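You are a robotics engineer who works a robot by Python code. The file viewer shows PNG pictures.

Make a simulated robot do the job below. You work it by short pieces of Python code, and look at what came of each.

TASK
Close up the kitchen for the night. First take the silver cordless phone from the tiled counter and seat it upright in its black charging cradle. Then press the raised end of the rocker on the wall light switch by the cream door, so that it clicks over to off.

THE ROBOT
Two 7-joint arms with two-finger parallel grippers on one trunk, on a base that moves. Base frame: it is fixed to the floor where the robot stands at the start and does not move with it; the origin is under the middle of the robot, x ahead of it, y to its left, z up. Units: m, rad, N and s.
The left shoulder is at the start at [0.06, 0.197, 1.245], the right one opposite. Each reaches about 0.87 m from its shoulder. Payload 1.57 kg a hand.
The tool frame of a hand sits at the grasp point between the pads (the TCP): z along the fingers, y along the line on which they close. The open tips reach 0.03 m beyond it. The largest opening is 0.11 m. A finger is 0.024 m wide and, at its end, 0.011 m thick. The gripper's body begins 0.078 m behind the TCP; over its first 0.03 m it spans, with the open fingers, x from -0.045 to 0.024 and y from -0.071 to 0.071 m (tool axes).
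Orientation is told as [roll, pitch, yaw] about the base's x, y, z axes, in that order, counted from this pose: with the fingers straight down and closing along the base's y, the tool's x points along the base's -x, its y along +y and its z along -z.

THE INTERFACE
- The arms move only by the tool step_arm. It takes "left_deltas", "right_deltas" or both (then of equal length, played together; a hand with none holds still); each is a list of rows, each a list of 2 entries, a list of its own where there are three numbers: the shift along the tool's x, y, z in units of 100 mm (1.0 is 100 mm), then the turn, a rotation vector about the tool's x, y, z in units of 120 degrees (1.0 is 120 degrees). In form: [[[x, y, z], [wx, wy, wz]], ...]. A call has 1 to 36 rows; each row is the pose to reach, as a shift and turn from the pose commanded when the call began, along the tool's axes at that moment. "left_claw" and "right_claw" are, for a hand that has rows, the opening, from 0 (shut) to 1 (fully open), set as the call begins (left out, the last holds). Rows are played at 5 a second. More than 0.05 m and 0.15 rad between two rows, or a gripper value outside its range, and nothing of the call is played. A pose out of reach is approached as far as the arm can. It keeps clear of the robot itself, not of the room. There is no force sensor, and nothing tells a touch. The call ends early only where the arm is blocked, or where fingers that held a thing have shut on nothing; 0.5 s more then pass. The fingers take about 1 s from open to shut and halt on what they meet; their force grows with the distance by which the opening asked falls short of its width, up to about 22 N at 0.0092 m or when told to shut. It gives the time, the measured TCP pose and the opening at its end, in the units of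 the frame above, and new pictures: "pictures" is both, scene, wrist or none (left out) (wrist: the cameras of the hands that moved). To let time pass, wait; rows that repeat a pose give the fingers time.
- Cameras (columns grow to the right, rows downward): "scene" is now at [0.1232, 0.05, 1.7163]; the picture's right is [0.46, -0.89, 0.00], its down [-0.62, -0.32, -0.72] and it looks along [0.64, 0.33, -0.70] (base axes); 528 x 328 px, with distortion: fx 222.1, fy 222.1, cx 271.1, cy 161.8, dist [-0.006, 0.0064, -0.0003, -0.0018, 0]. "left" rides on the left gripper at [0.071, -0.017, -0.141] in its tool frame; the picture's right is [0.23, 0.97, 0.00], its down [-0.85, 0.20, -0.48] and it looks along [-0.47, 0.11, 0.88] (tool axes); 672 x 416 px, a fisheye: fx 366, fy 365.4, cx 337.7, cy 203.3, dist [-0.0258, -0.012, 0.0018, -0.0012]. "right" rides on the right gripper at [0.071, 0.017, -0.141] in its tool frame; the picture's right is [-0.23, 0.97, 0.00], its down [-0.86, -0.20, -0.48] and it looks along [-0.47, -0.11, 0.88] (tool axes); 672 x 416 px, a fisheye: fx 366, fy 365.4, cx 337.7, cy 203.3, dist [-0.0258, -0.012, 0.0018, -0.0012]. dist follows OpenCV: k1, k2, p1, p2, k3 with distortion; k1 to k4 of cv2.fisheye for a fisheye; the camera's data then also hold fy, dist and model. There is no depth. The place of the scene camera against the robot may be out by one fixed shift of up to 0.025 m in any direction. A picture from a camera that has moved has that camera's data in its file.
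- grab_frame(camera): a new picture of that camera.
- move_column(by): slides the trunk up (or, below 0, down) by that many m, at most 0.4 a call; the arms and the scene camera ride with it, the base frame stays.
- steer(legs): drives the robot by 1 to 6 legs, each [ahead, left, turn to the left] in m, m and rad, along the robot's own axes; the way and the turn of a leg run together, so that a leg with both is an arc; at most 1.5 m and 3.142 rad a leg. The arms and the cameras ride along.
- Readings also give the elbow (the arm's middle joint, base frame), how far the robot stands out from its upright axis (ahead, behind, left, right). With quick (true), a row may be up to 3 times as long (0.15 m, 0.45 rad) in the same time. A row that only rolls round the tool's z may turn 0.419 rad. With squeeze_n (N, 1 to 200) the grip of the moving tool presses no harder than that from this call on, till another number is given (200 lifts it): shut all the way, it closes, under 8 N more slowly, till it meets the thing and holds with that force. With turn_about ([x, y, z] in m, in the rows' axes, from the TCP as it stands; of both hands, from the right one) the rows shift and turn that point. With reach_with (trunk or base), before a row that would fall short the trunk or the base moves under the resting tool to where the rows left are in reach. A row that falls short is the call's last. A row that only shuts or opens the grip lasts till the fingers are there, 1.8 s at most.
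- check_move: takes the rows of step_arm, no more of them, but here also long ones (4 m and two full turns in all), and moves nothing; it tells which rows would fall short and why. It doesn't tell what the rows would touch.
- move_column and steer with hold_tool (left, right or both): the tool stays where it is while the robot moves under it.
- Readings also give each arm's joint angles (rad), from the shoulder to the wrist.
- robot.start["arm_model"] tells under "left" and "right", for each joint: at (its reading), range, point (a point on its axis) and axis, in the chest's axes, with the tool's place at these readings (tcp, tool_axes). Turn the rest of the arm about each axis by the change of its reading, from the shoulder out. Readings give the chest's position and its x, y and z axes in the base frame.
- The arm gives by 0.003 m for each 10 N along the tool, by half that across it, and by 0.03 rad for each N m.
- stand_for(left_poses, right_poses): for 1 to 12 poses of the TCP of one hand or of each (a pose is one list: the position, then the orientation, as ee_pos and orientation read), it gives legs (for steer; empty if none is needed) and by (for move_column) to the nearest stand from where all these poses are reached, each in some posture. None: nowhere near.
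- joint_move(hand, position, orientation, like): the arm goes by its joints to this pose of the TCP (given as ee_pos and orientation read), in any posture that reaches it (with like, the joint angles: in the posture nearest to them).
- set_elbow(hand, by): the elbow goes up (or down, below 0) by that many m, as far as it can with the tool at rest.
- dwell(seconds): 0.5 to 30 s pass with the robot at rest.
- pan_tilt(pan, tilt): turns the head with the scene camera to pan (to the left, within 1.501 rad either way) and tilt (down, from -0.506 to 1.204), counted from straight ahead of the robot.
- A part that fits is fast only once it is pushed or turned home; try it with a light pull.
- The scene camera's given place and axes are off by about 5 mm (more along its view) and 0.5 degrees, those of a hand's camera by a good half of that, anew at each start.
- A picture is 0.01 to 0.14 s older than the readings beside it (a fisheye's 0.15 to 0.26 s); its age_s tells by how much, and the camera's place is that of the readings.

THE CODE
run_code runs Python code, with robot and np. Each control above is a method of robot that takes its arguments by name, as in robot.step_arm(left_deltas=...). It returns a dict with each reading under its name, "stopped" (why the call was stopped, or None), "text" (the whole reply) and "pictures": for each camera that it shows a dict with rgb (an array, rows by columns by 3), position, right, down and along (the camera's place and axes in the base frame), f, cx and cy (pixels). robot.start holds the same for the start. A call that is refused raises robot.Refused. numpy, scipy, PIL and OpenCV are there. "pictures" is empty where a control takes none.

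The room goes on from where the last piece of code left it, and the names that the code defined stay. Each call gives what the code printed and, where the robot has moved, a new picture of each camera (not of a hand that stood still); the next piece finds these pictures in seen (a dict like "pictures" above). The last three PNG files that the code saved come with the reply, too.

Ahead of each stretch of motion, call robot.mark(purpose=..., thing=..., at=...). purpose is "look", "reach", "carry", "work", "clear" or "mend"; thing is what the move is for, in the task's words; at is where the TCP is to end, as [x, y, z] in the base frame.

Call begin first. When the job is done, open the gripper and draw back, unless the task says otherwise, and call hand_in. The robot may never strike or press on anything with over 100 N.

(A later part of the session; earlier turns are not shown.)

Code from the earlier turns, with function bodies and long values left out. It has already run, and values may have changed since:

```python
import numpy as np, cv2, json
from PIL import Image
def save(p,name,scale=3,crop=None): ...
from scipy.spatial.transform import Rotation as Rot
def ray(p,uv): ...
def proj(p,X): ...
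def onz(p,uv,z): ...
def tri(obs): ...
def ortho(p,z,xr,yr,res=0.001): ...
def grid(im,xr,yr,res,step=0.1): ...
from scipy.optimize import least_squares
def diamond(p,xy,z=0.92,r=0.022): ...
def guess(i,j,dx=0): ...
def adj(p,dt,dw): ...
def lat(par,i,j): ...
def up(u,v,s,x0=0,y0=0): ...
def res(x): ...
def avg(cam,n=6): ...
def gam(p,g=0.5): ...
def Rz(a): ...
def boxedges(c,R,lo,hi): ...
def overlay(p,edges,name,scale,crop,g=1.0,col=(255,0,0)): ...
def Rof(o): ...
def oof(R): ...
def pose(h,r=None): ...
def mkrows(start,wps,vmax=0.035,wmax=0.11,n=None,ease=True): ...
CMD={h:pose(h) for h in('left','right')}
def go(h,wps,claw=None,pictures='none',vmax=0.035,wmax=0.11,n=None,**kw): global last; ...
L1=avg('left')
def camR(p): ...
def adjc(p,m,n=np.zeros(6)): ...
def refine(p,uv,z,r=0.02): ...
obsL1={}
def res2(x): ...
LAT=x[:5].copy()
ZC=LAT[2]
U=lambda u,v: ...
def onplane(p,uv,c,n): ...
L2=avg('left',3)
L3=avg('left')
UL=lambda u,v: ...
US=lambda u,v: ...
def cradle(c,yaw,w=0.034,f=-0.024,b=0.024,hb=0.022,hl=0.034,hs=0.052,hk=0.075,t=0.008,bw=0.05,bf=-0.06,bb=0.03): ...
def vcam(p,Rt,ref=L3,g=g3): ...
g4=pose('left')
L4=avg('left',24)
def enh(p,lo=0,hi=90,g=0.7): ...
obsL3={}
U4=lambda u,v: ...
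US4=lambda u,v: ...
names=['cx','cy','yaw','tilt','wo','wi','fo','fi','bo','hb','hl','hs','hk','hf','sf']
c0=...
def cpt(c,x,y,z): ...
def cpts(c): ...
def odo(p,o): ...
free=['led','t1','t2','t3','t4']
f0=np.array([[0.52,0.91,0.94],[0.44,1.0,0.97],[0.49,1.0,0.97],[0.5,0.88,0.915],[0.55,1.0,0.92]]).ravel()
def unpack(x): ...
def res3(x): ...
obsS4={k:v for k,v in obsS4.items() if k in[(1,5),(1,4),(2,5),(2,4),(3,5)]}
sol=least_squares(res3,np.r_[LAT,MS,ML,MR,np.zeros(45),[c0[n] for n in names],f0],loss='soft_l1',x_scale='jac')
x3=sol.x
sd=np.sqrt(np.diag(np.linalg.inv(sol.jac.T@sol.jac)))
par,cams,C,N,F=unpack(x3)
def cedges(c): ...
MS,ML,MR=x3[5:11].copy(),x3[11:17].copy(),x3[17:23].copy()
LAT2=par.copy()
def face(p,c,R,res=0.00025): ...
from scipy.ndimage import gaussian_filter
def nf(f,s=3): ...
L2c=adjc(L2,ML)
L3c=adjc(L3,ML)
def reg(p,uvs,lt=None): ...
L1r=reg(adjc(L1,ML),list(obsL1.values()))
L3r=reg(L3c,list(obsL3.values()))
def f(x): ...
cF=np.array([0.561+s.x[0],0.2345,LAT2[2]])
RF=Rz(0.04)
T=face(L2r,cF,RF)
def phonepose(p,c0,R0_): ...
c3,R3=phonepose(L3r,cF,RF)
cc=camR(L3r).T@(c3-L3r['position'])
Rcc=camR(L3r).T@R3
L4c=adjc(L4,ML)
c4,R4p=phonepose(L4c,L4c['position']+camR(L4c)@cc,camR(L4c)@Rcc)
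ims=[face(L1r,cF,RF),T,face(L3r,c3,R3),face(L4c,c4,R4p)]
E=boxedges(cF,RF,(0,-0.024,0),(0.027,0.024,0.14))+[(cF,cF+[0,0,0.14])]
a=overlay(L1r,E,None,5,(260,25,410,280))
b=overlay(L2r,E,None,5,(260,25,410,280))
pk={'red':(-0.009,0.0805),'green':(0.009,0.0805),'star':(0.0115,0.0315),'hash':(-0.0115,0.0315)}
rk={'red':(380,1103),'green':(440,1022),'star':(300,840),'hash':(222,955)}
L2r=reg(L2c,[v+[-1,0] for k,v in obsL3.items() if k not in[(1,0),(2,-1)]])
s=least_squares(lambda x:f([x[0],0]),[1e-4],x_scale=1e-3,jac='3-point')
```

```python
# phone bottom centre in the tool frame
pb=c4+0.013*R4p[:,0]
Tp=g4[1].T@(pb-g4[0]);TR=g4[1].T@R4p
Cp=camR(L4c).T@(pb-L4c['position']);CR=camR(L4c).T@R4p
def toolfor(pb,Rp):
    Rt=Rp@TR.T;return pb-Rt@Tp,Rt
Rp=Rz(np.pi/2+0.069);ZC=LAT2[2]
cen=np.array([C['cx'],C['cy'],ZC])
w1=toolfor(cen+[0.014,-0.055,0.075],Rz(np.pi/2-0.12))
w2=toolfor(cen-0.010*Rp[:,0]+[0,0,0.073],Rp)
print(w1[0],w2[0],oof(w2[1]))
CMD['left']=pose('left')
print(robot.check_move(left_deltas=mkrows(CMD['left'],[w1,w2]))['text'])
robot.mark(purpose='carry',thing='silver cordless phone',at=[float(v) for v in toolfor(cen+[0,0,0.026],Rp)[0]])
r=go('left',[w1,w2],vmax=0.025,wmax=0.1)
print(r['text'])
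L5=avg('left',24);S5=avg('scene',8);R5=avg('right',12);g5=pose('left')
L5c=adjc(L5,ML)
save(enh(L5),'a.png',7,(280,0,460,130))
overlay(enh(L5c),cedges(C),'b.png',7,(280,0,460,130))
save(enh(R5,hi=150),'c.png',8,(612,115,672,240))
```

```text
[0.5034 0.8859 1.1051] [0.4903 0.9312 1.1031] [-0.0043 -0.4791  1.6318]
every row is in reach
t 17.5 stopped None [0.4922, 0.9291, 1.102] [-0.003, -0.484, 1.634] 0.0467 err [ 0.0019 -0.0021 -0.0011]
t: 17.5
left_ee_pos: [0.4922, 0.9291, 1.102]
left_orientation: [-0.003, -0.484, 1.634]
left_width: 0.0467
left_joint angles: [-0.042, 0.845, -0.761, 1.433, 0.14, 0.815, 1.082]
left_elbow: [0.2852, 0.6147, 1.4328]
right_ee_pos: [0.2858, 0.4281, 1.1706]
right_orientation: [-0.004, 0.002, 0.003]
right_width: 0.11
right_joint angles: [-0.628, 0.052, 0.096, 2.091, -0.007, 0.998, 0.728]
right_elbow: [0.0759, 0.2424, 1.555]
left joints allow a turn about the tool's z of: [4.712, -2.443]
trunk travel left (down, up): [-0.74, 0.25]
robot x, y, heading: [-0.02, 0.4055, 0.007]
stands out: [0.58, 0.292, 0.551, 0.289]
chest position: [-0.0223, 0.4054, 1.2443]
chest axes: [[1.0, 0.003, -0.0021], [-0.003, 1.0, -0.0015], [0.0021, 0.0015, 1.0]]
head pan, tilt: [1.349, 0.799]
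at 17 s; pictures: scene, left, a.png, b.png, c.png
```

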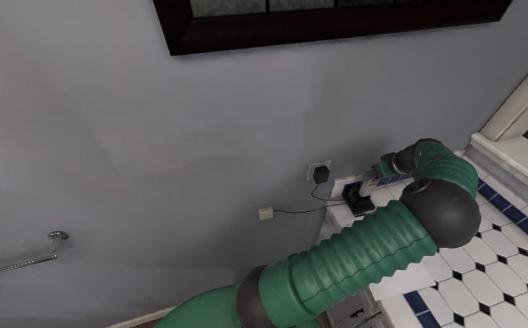

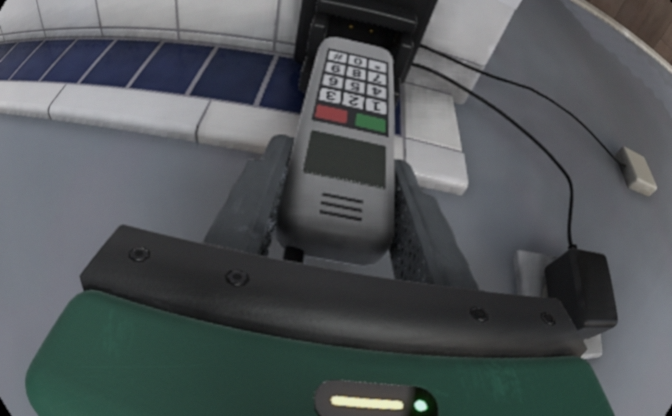

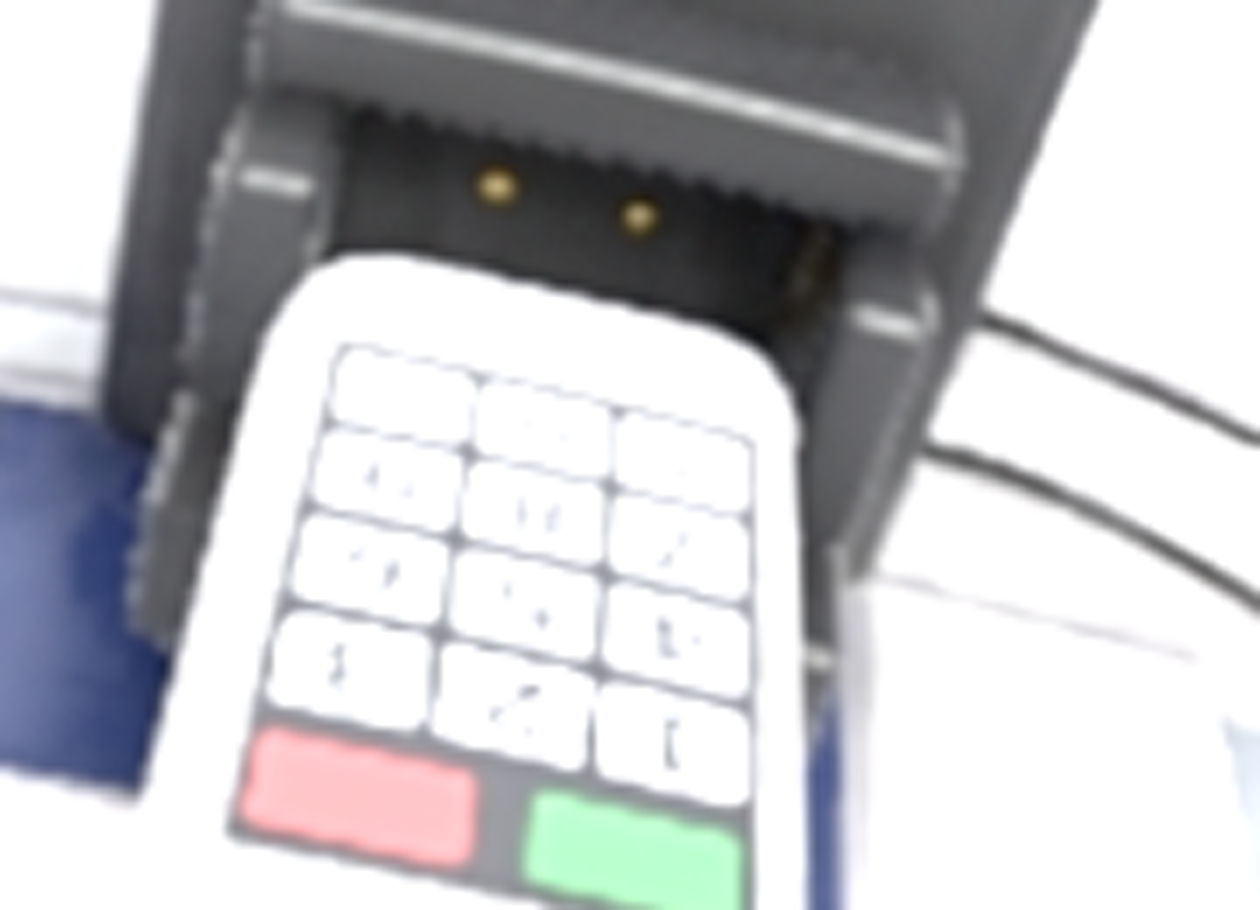

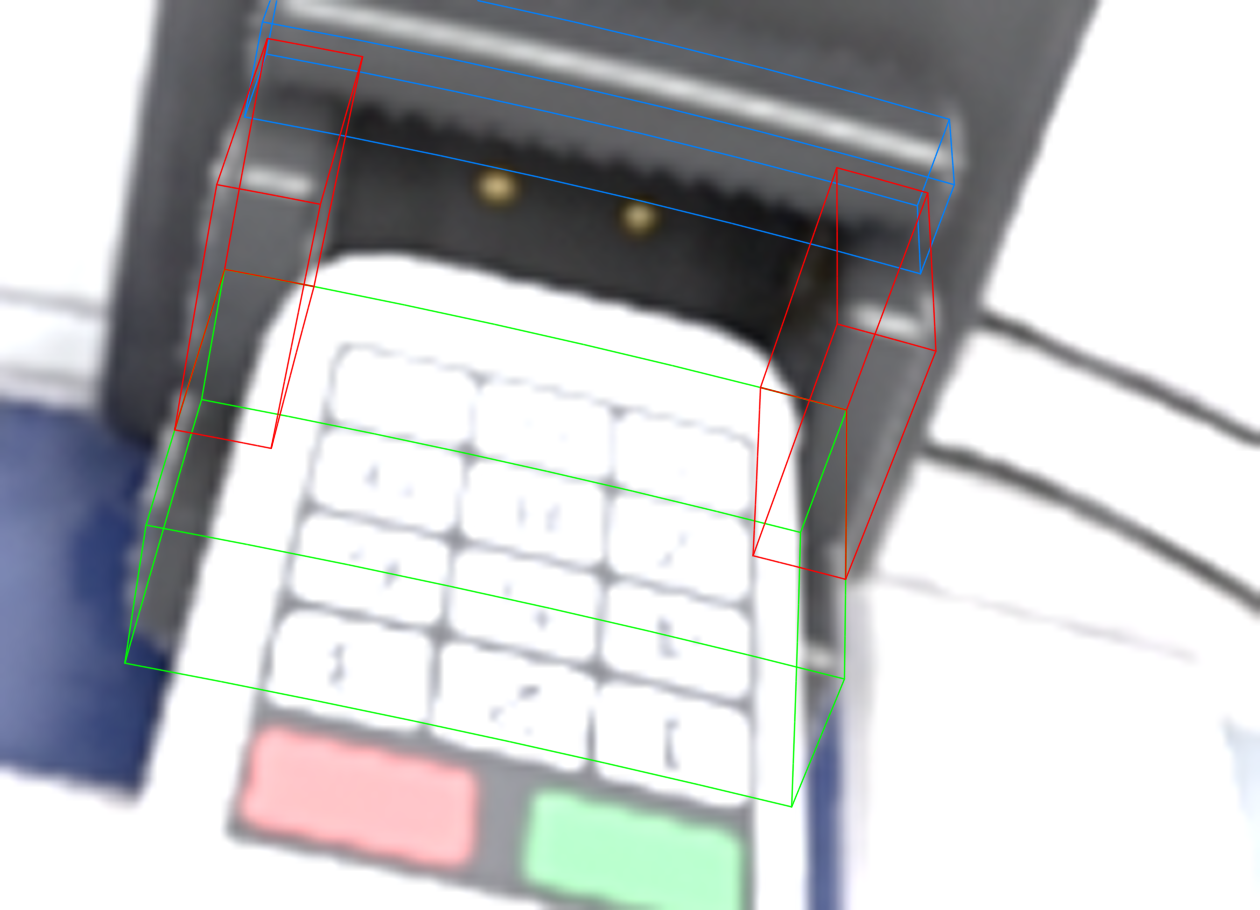

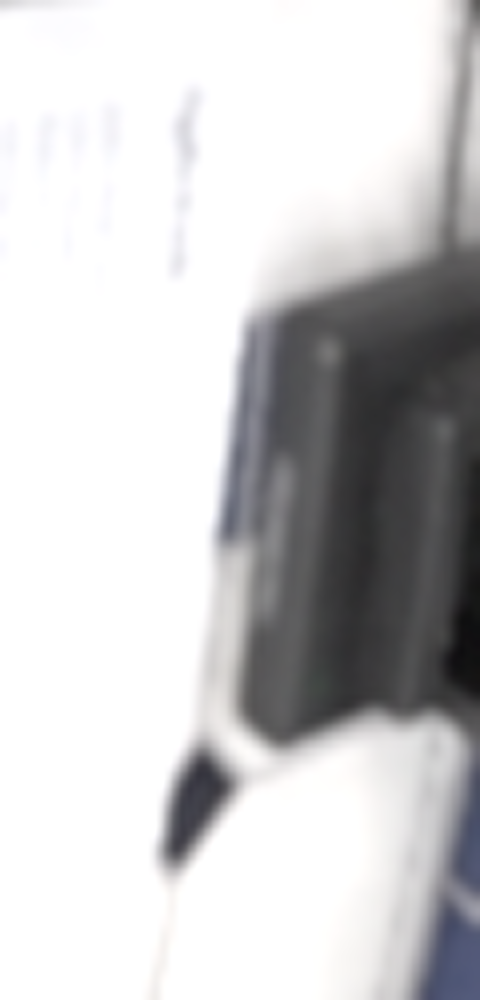

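```python
U5=lambda u,v:up(u,v,7,280,0)
oL5={k:U5(*v) for k,v in dict(lipftm=(965,165),lipftp=(262,0),lipfbm=(955,90),liprtm=(935,240),liprtp=(245,88),sfop=(218,170),sfip=(322,187),sfim=(840,312),sfom=(938,335),srop=(182,392),srom=(850,550),bkfm=(845,665),bkfp=(145,495),bkrp=(122,632)).items()}
def res4(x,tp=1.0):
    r=list(res3(x[:-6]));par,cams,c,N,F=unpack(x[:-6]);n=x[-6:]
    d=cpts(c);d.update(zip(free,F))
    r+=list(((proj(adjc(L5,x[11:17],n),[d[k] for k in oL5])-np.array(list(oL5.values())))/0.7).ravel())
    r+=list(n[:3]/0.0008)+list(n[3:]/0.002)+[c['tilt']/tp]
    return np.array(r)
for tp in (1.0,0.001):
    sol=least_squares(res4,np.r_[x3,np.zeros(6)],loss='soft_l1' if tp==1 else 'linear',x_scale='jac',args=(tp,));x4=sol.x
    sd=np.sqrt(np.diag(np.linalg.inv(sol.jac.T@sol.jac)))
    par,cams,C,N,F=unpack(x4[:-6])
    print(sol.cost,par,x4[11:17],N[4],x4[-6:])
    print({n:(round(float(C[n]),4),round(float(sd[68+i]),4)) for i,n in enumerate(names)})
    L5r=adjc(L5,x4[11:17],x4[-6:])
    pb5=L5r['position']+camR(L5r)@Cp;R5p=camR(L5r)@CR
    print('phone',pb5,Rot.from_matrix(R5p).as_euler('xyz'),'rel',Rz(-C['yaw'])@(pb5-[C['cx'],C['cy'],C['z']]))
EP=[e+((255,255,0),) for e in boxedges(pb5,R5p,(-0.013,-0.0235,0),(0.013,0.0235,0.14))]
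overlay(enh(L5r),cedges(C),'a.png',7,(280,0,460,130))
S5r=adjc(S5,x4[5:11],N[5])
overlay(enh(S5r,hi=160),cedges(C)+EP,'b.png',16,(338,160,392,220))
save(enh(S5r,hi=160),'c.png',16,(338,160,392,220))
```

```text
66.77451084161189 [0.614  0.1249 0.9132 0.0665 0.0962] [-0.0005  0.0011  0.0018 -0.0007  0.0003  0.0079] [-0.0001 -0.0022  0.0014  0.0001 -0.0002 -0.0001] [-0.0001  0.0003  0.0001  0.001  -0.0002  0.0003]
{'cx': (0.4885, 0.0014), 'cy': (0.94, 0.0023), 'yaw': (0.0688, 0.0047), 'tilt': (0.1116, 0.059), 'wo': (0.0361, 0.0003), 'wi': (0.0258, 0.0003), 'fo': (-0.0247, 0.0011), 'fi': (0.0139, 0.001), 'bo': (0.0319, 0.0013), 'hb': (0.0262, 0.0022), 'hl': (0.0404, 0.0018), 'hs': (0.0581, 0.0018), 'hk': (0.0742, 0.0017), 'hf': (0.0292, 0.0029), 'sf': (-0.0154, 0.0009)}
phone [0.4915 0.933  0.9874] [-0.0028 -0.0045  1.6419] rel [ 0.0025 -0.0072  0.0743]
101.6379583658193 [0.6148 0.1252 0.9132 0.0684 0.0962] [-0.0002  0.0012  0.0016 -0.0011  0.0012  0.0069] [-0.0002 -0.0016  0.0012 -0.0004 -0.     -0.    ] [-0.0002  0.0006 -0.      0.0016 -0.0002  0.0006]
{'cx': (0.4877, 0.0012), 'cy': (0.9421, 0.0014), 'yaw': (0.0705, 0.0038), 'tilt': (0.0001, 0.001), 'wo': (0.036, 0.0002), 'wi': (0.0258, 0.0002), 'fo': (-0.0261, 0.0005), 'fi': (0.0153, 0.0004), 'bo': (0.0334, 0.0007), 'hb': (0.0251, 0.0015), 'hl': (0.0413, 0.0013), 'hs': (0.0581, 0.0013), 'hk': (0.0758, 0.0012), 'hf': (0.0256, 0.0015), 'sf': (-0.0141, 0.0004)}
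phone [0.4909 0.9332 0.9875] [-0.0032 -0.0053  1.6435] rel [ 0.0025 -0.0092  0.0743]
at 17 s; pictures: a.png, b.png, c.png
```

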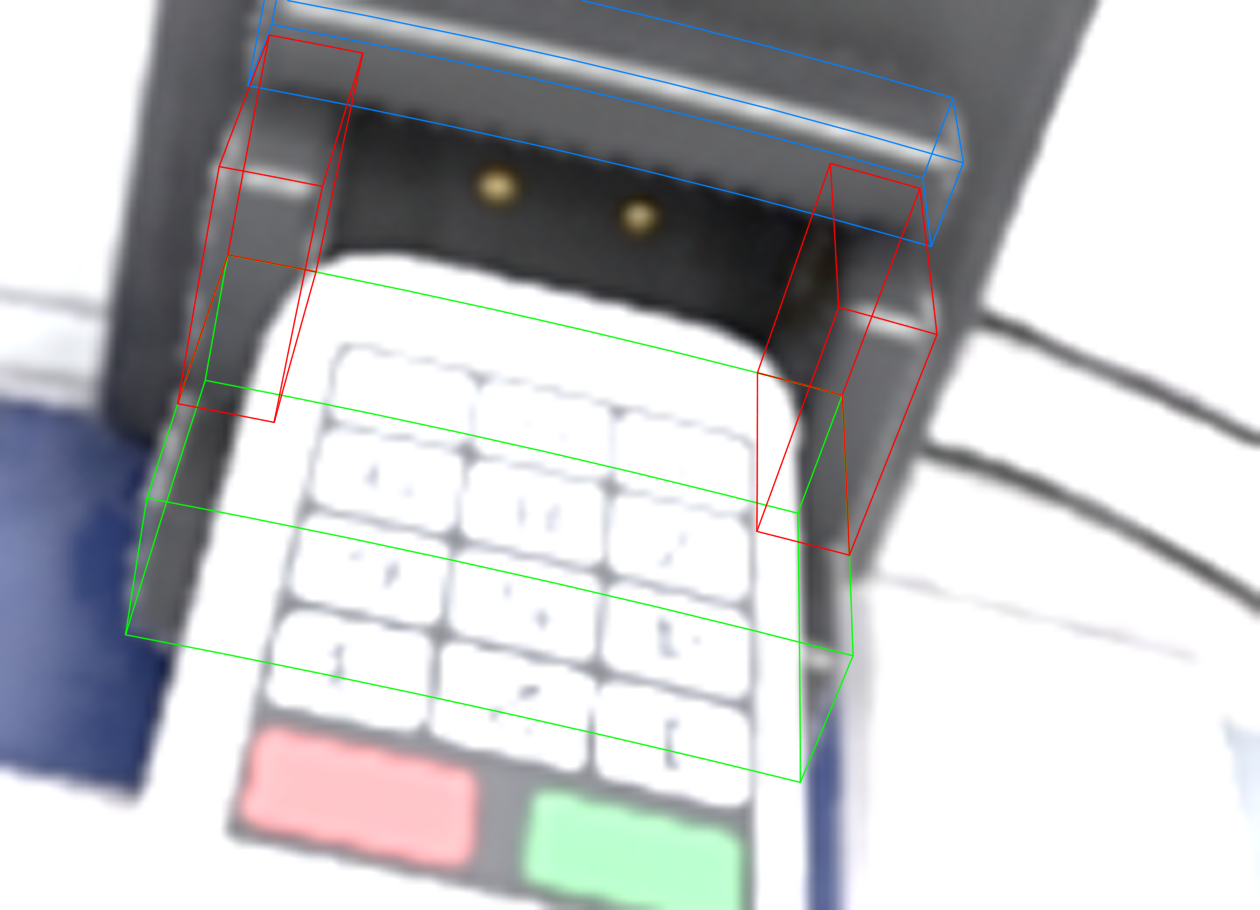

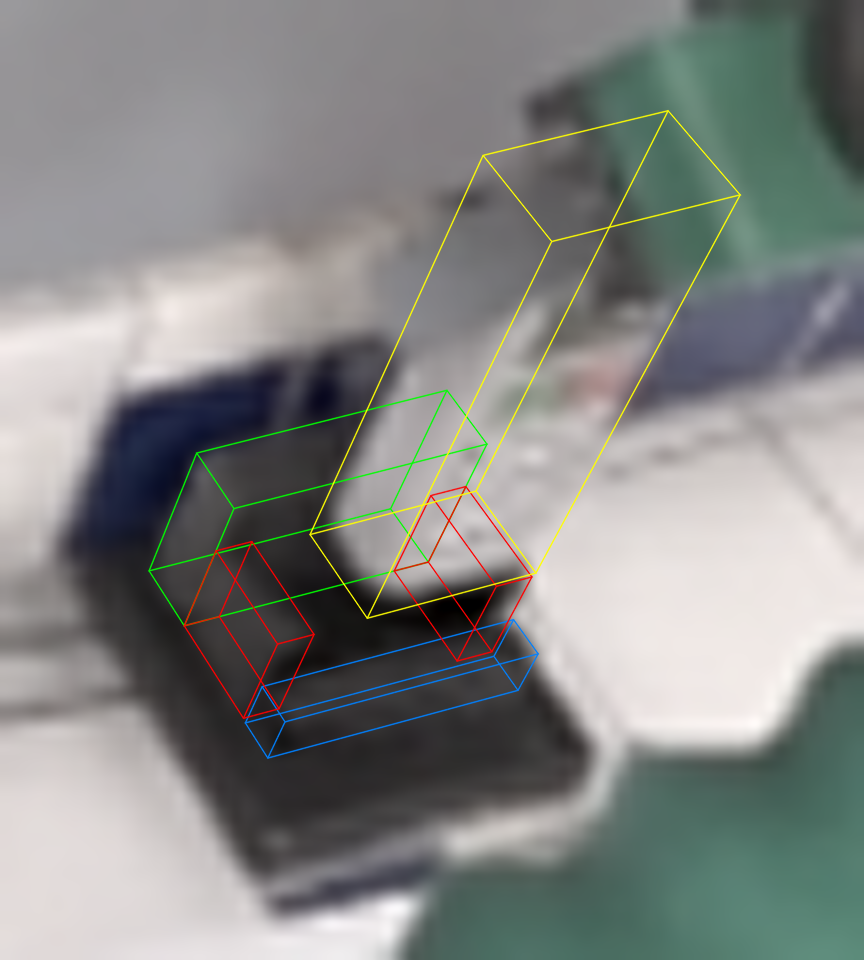

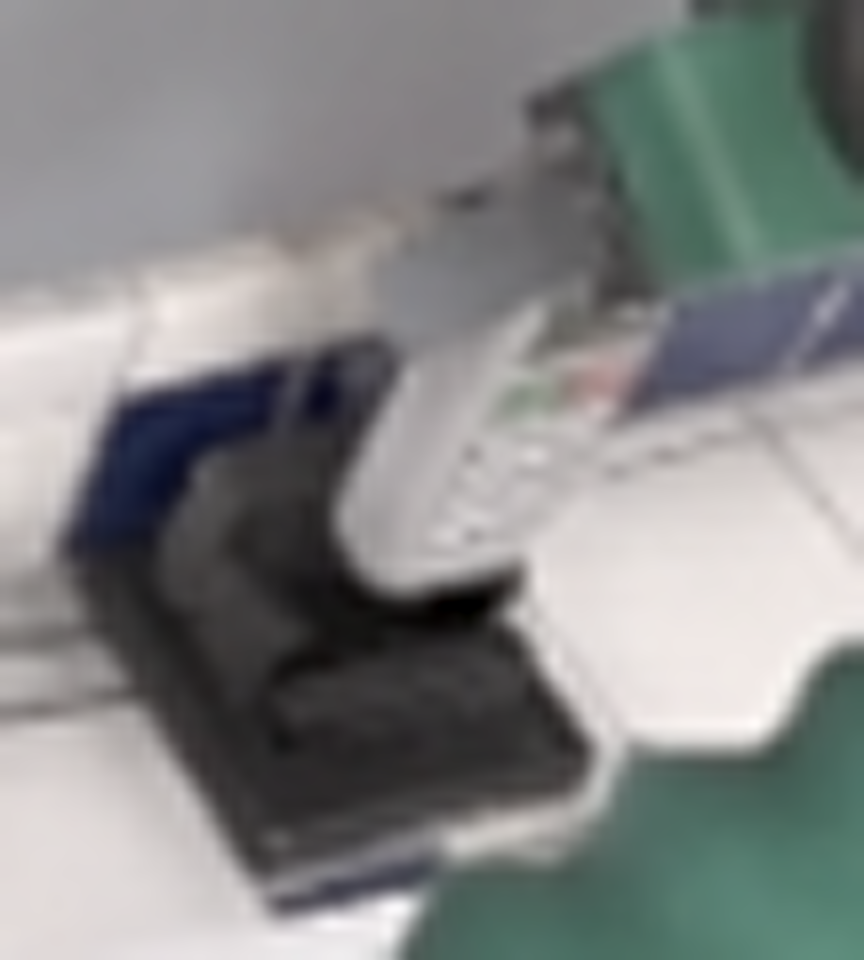

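```python
Rcr=Rz(C['yaw'])
p0,Rt=CMD['left']
r=go('left',[(p0+Rcr@[-0.0025,0.0070,-0.010],Rt),(p0+Rcr@[-0.0025,0.0088,-0.030],Rt)],vmax=0.008)
L6=avg('left',16);g6=pose('left')
def relfit(p):
    q=adjc(p,x4[11:17],x4[-6:])
    c,R=phonepose(q,q['position']+camR(q)@Cp-0.013*(camR(q)@CR)[:,0],camR(q)@CR)
    pb=c+0.013*R[:,0]
    print('phone rel',Rz(-C['yaw'])@(pb-[C['cx'],C['cy'],C['z']]),Rot.from_matrix(R).as_euler('xyz'))
    return q,pb,R
L6r,pb6,R6p=relfit(L6)
save(enh(L6,hi=130),'a.png',7,(270,0,460,130))
overlay(enh(L6r,hi=130),cedges(C),'b.png',7,(270,0,460,130))
```

```text
t 19.4 stopped None [0.488, 0.9391, 1.0749] [-0.003, -0.484, 1.634] 0.0467 err [ 0.0008 -0.0007  0.0018]
pp [ 0.      0.0004 -0.0005 -0.0013  0.0004 -0.0021] 1402.1683163306384
phone rel [-0.0005  0.0015  0.0452] [-0.0034 -0.0062  1.6406]
at 19 s; pictures: scene, left, a.png, b.png
```

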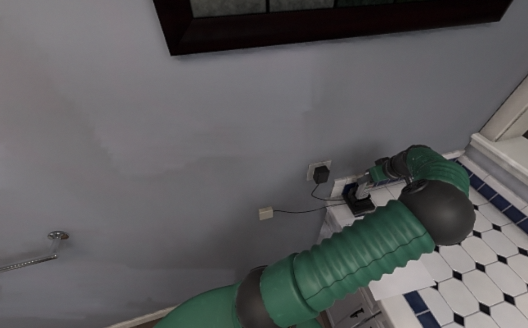

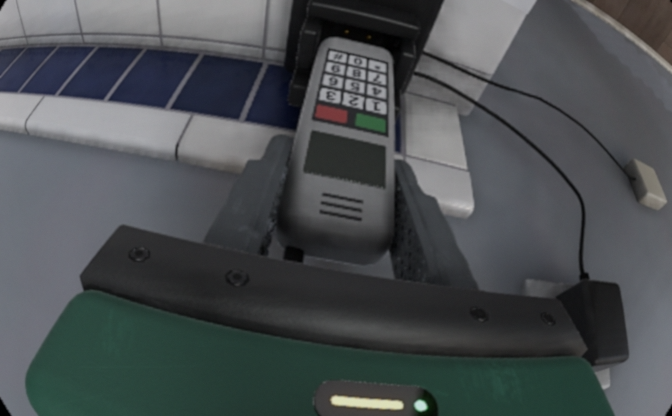

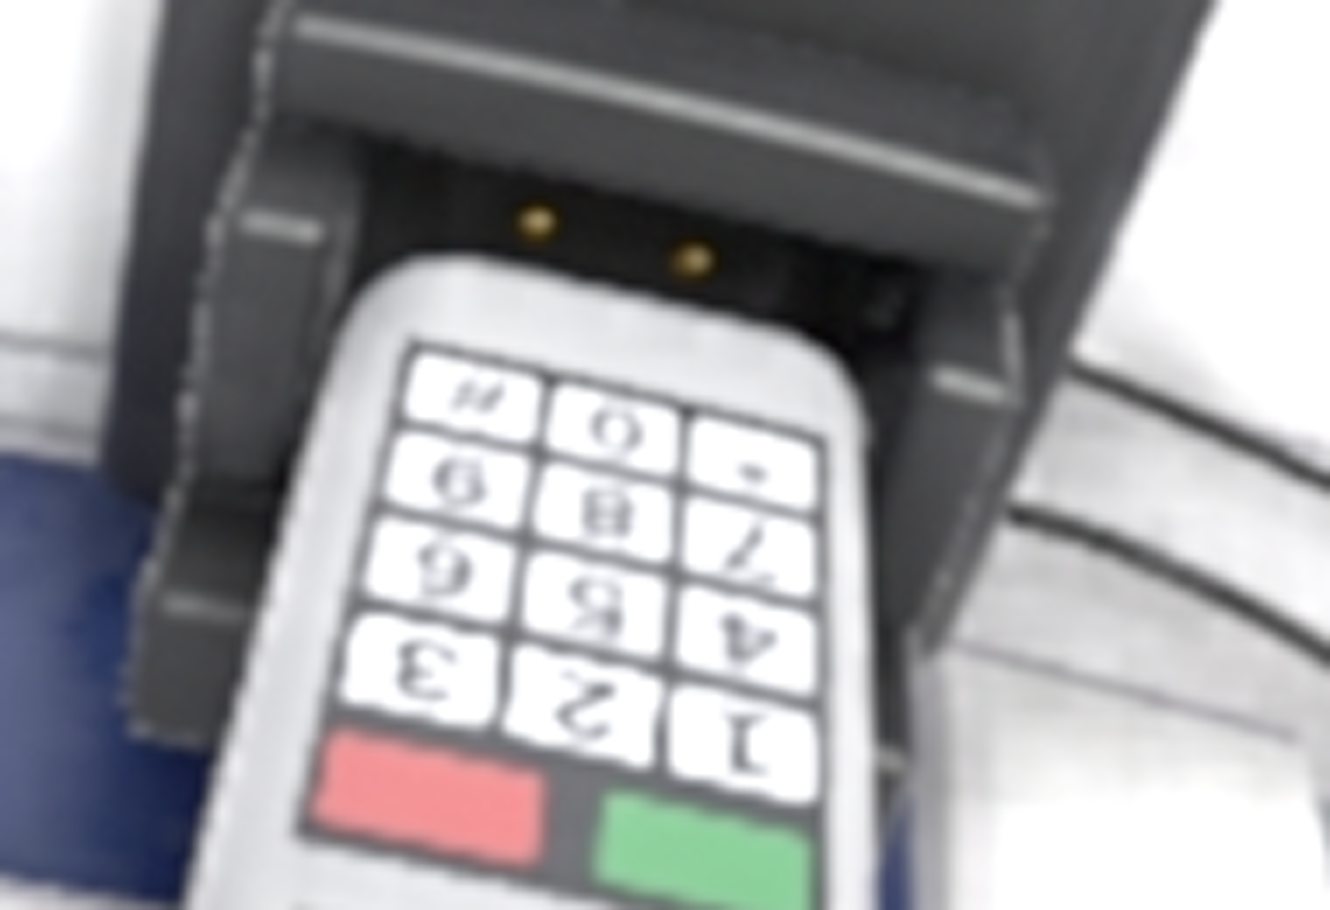

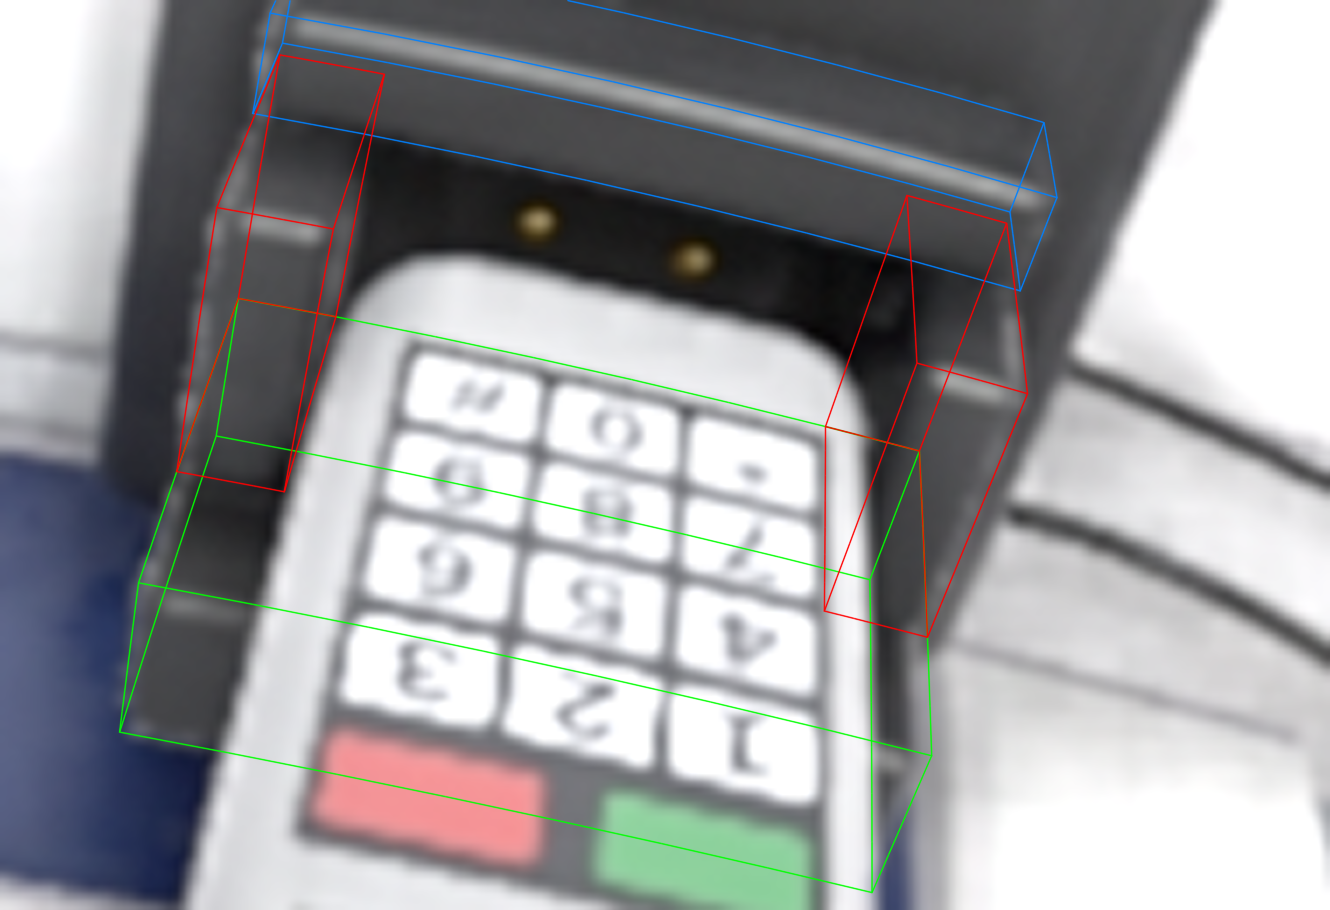

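```python
p0,Rt=CMD['left']
r=go('left',[(p0+Rcr@[0,-0.0005,-0.023],Rt)],vmax=0.006)
L7=avg('left',16);g7=pose('left')
L7r,pb7,R7p=relfit(L7)
save(enh(L7,hi=130),'a.png',7,(270,0,460,130))
overlay(enh(L7r,hi=130),cedges(C),'b.png',7,(270,0,460,130))
R7=avg('right',8);S7=avg('scene',8)
save(enh(R7,hi=150),'c.png',8,(612,115,672,240))
```

```text
t 20.9 stopped None [0.488, 0.9402, 1.0499] [-0.003, -0.484, 1.634] 0.0467 err [ 0.0007  0.0009 -0.0002]
pp [ 0.0001  0.0004 -0.0007 -0.0029  0.0035 -0.0054] 1587.4169859596338
phone rel [-0.0012  0.0002  0.0203] [-0.0049 -0.003   1.6384]
at 21 s; pictures: scene, left, a.png, b.png, c.png
```

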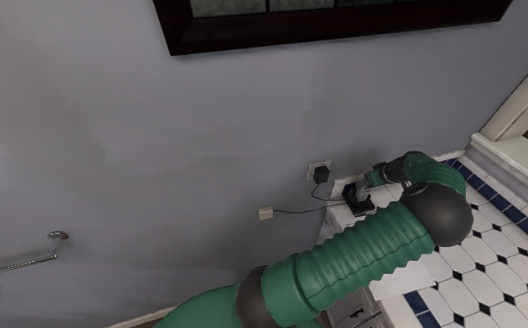

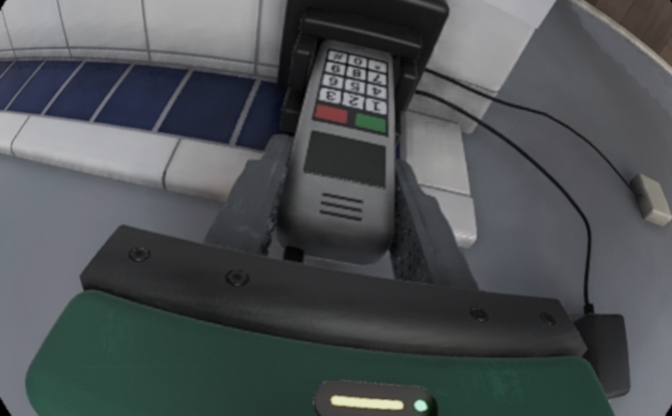

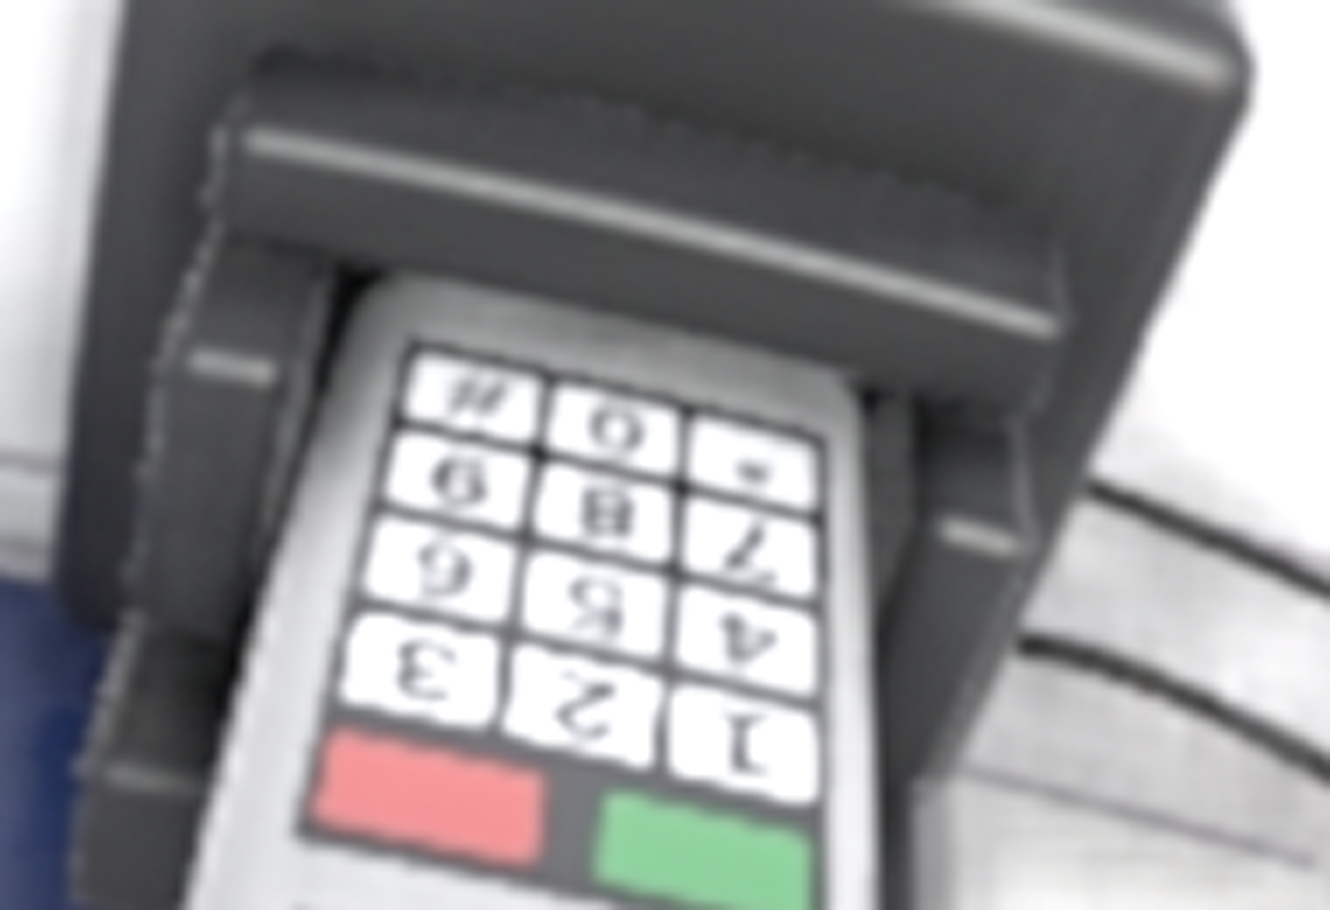

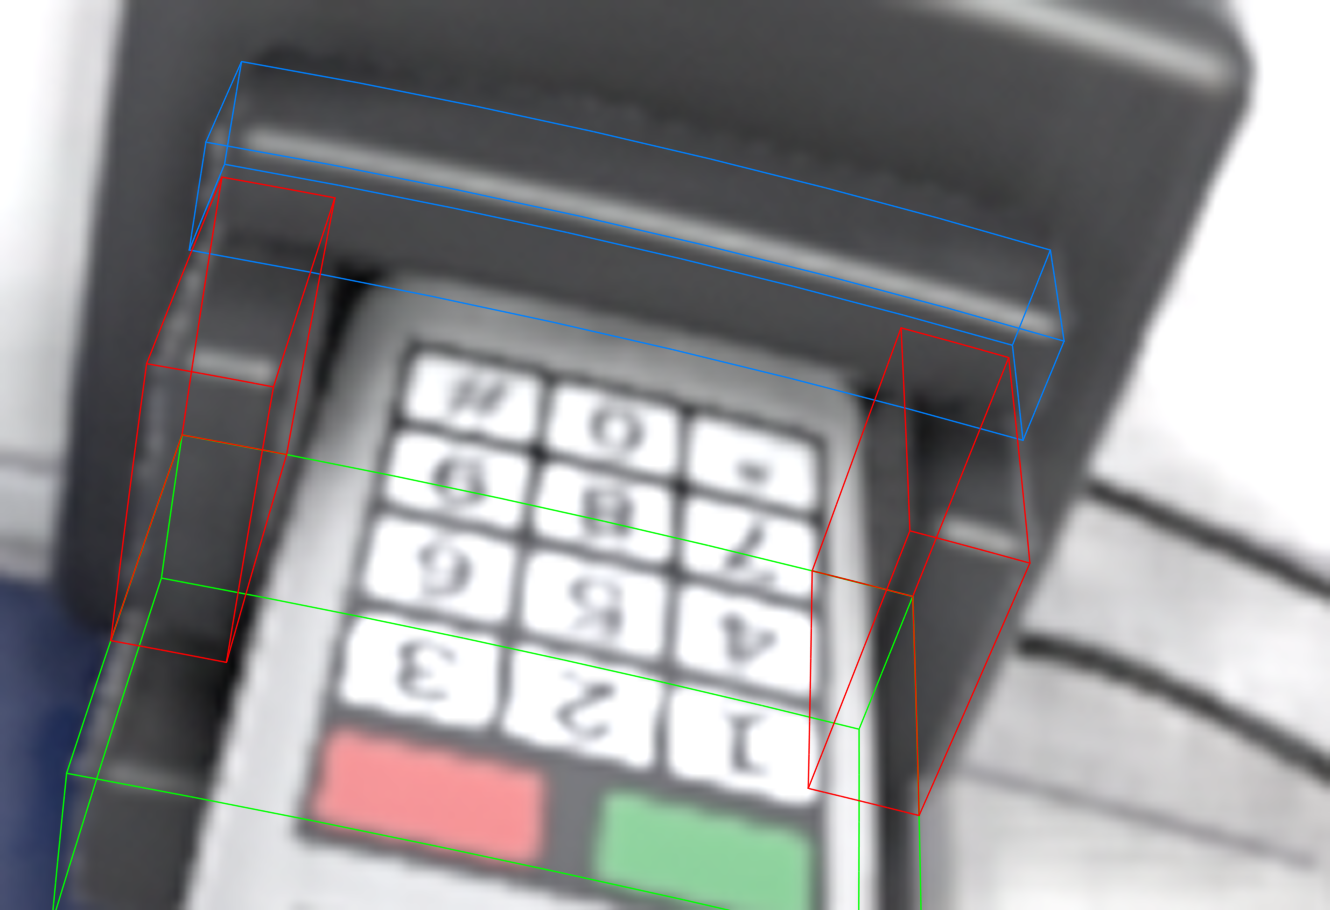

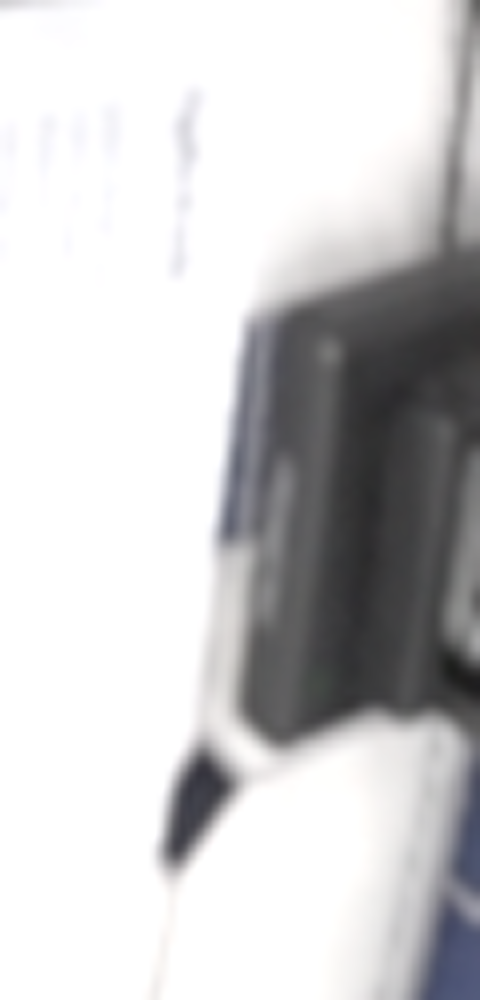

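```python
p0,Rt=CMD['left']
r=go('left',[(p0+[0,0,-0.004],Rt)],vmax=0.004)
L8=avg('left',16);g8=pose('left')
L8r,pb8,R8p=relfit(L8)
save(enh(L8,hi=130),'a.png',7,(270,0,460,130))
def shift(a,b,box):
    x0,y0,x1,y1=box
    A=np.float32(a['rgb'].mean(2));B=np.float32(b['rgb'].mean(2))
    M=np.array([[1,0,x0],[0,1,y0]],np.float32)
    cc,M=cv2.findTransformECC(A[y0:y1,x0:x1].copy(),B,M,cv2.MOTION_TRANSLATION,(3,100,1e-5),None,3)
    return M[:,2]-[x0,y0]
print('lip',shift(L7,L8,(398,25,435,62)),'tile',shift(L7,L8,(150,115,200,160)),'phone',shift(L7,L8,(322,55,385,130)))
X=cpts(C)['lipftm'];print('expected for 4 mm',proj(L7r,X+[0,0,0.004])-proj(L7r,X), proj(L7r,F[2]+[0.05,0,0.004])-proj(L7r,F[2]+[0.05,0,0]))
```

```text
t 21.6 stopped None [0.4876, 0.939, 1.0515] [-0.004, -0.486, 1.631] 0.0467 err [ 0.0003 -0.0003  0.0054]
pp [ 0.0002  0.0003 -0.0009 -0.0033  0.0065 -0.0038] 1530.508703895832
phone rel [-0.0008  0.0008  0.0201] [-0.0043 -0.0013  1.6369]
lip [0.0401 1.6719] tile [-0.5629  1.997 ] phone [-0.024   0.0154]
expected for 4 mm [[0.5067 3.4821]] [[-1.6686  4.5472]]
at 22 s; pictures: scene, a.png
```

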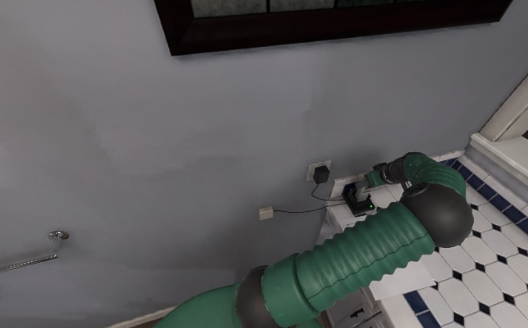

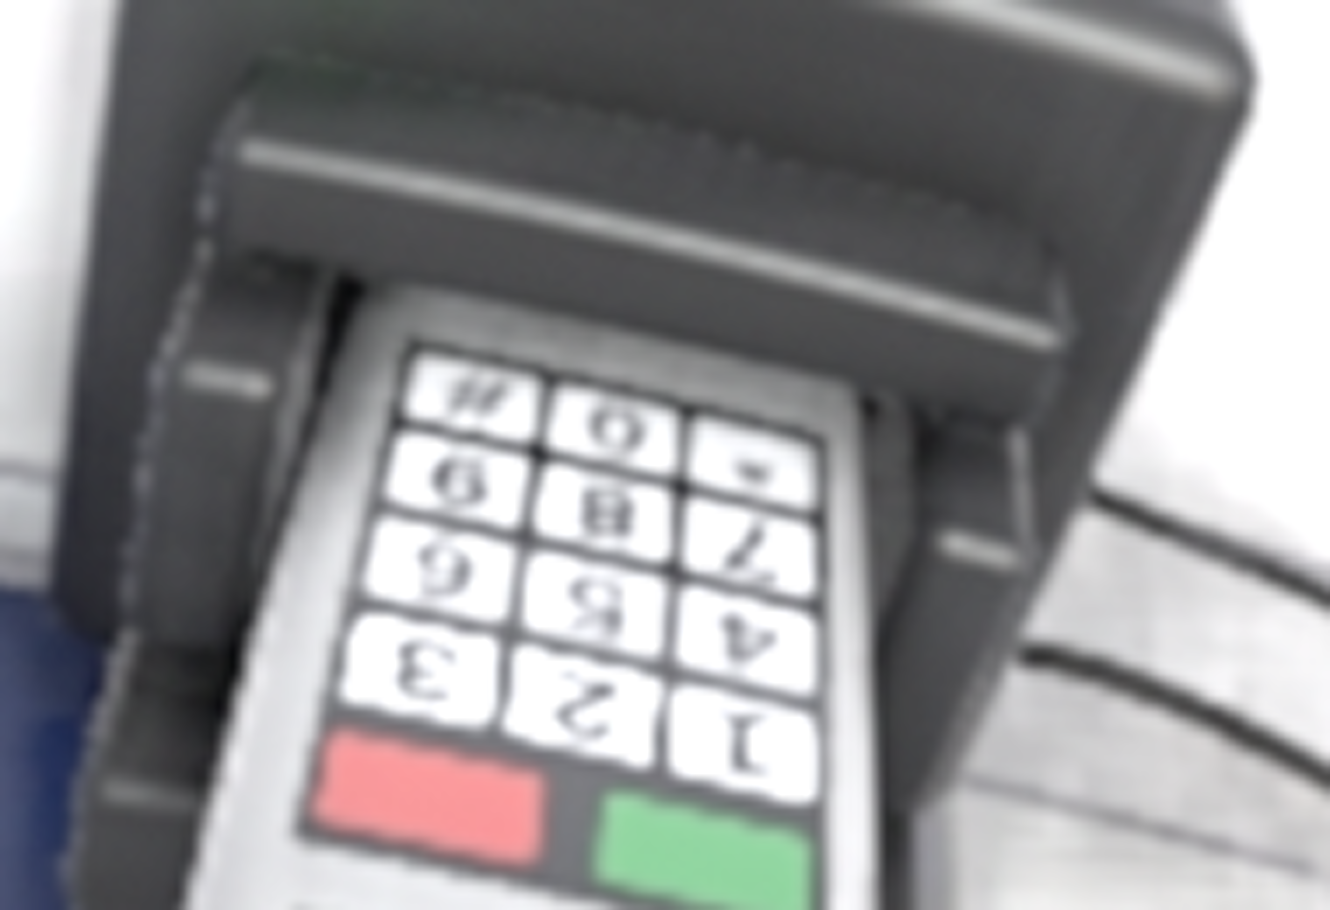

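```python
home=np.array([0.33,0.66,1.17])
robot.mark(purpose='clear',thing='silver cordless phone',at=[float(v) for v in home])
r=robot.step_arm(left_deltas=[[[0,0,0],[0,0,0]]],left_claw=0.75);last=r
print(r['left_width'])
p0,Rt=CMD['left']
W=[(p0-0.06*Rt[:,2],Rt),(p0+[-0.005,-0.085,0.10],Rof([0,np.radians(-25),1.5])),(home,Rof([0,np.radians(-10),0.3]))]
print(robot.check_move(left_deltas=mkrows(CMD['left'],W))['text'])
r=go('left',W)
print(r['text'])
S9=avg('scene',8);R9=avg('right',6)
save(gam(S9,0.8),'a.png',14,(330,160,400,225))
```

```text
0.0826
every row is in reach
t 27.2 stopped None [0.3302, 0.6576, 1.1736] [-0.001, -0.181, 0.304] 0.0826 err [ 0.0002 -0.0024  0.0036]
t: 27.2
left_ee_pos: [0.3302, 0.6576, 1.1736]
left_orientation: [-0.001, -0.181, 0.304]
left_width: 0.0826
left_joint angles: [-0.55, -0.223, -0.637, 2.34, -0.236, 0.817, 0.361]
left_elbow: [0.0094, 0.6435, 1.5549]
right_ee_pos: [0.2849, 0.4267, 1.1715]
right_orientation: [-0.003, 0.002, 0.003]
right_width: 0.11
right_joint angles: [-0.627, 0.058, 0.094, 2.086, -0.007, 1.0, 0.726]
right_elbow: [0.0776, 0.2419, 1.5531]
left joints allow a turn about the tool's z of: [3.491, -2.793]
trunk travel left (down, up): [-0.74, 0.25]
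robot x, y, heading: [-0.02, 0.4055, 0.007]
stands out: [0.389, 0.294, 0.311, 0.29]
chest position: [-0.0229, 0.4048, 1.2436]
chest axes: [[1.0, 0.0031, -0.001], [-0.0031, 1.0, -0.0009], [0.001, 0.0009, 1.0]]
head pan, tilt: [1.349, 0.799]
at 27 s; pictures: scene, left, a.png
```

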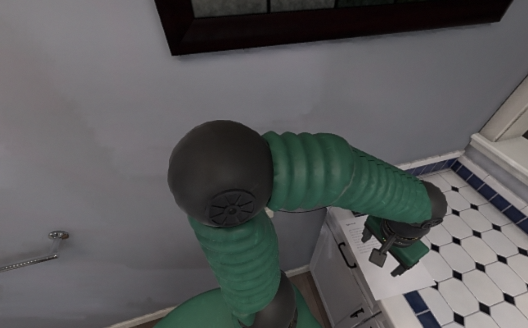

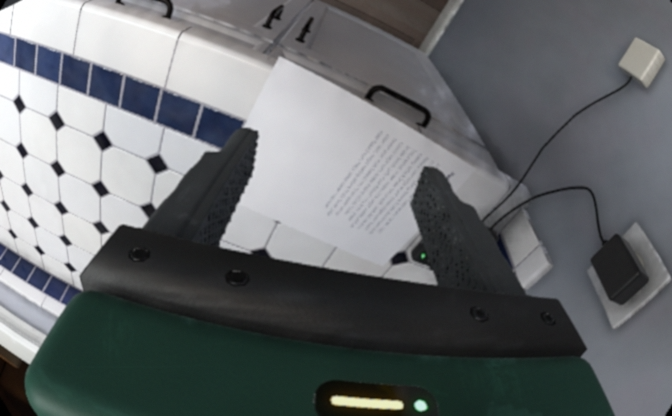

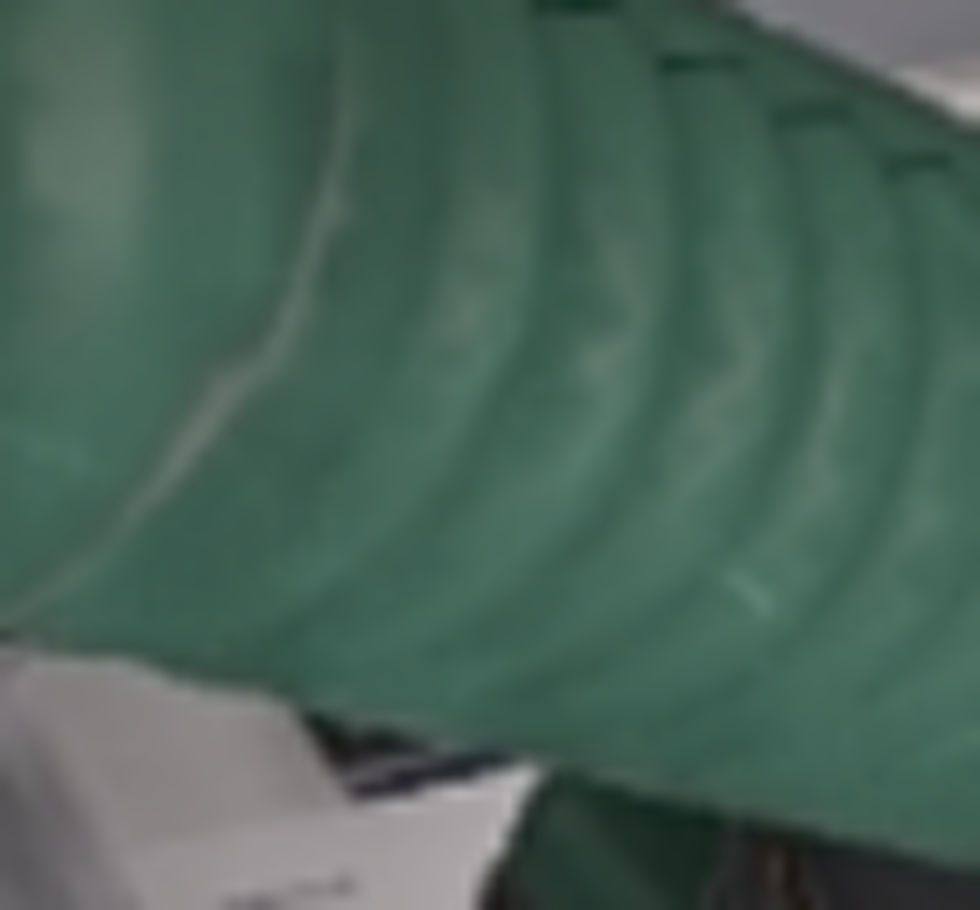

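```python
robot.mark(purpose='look',thing='wall light switch by the cream door',at=[float(v) for v in home])
r=robot.pan_tilt(pan=-1.5,tilt=0.4);last=r
S10=avg('scene',8);S10c=adjc(S10,MS)
save(gam(S10,0.8),'a.png',3)
save(enh(R9,hi=150),'c.png',6,(612,115,672,240))
```

```text
at 30 s; pictures: scene, a.png, c.png
```

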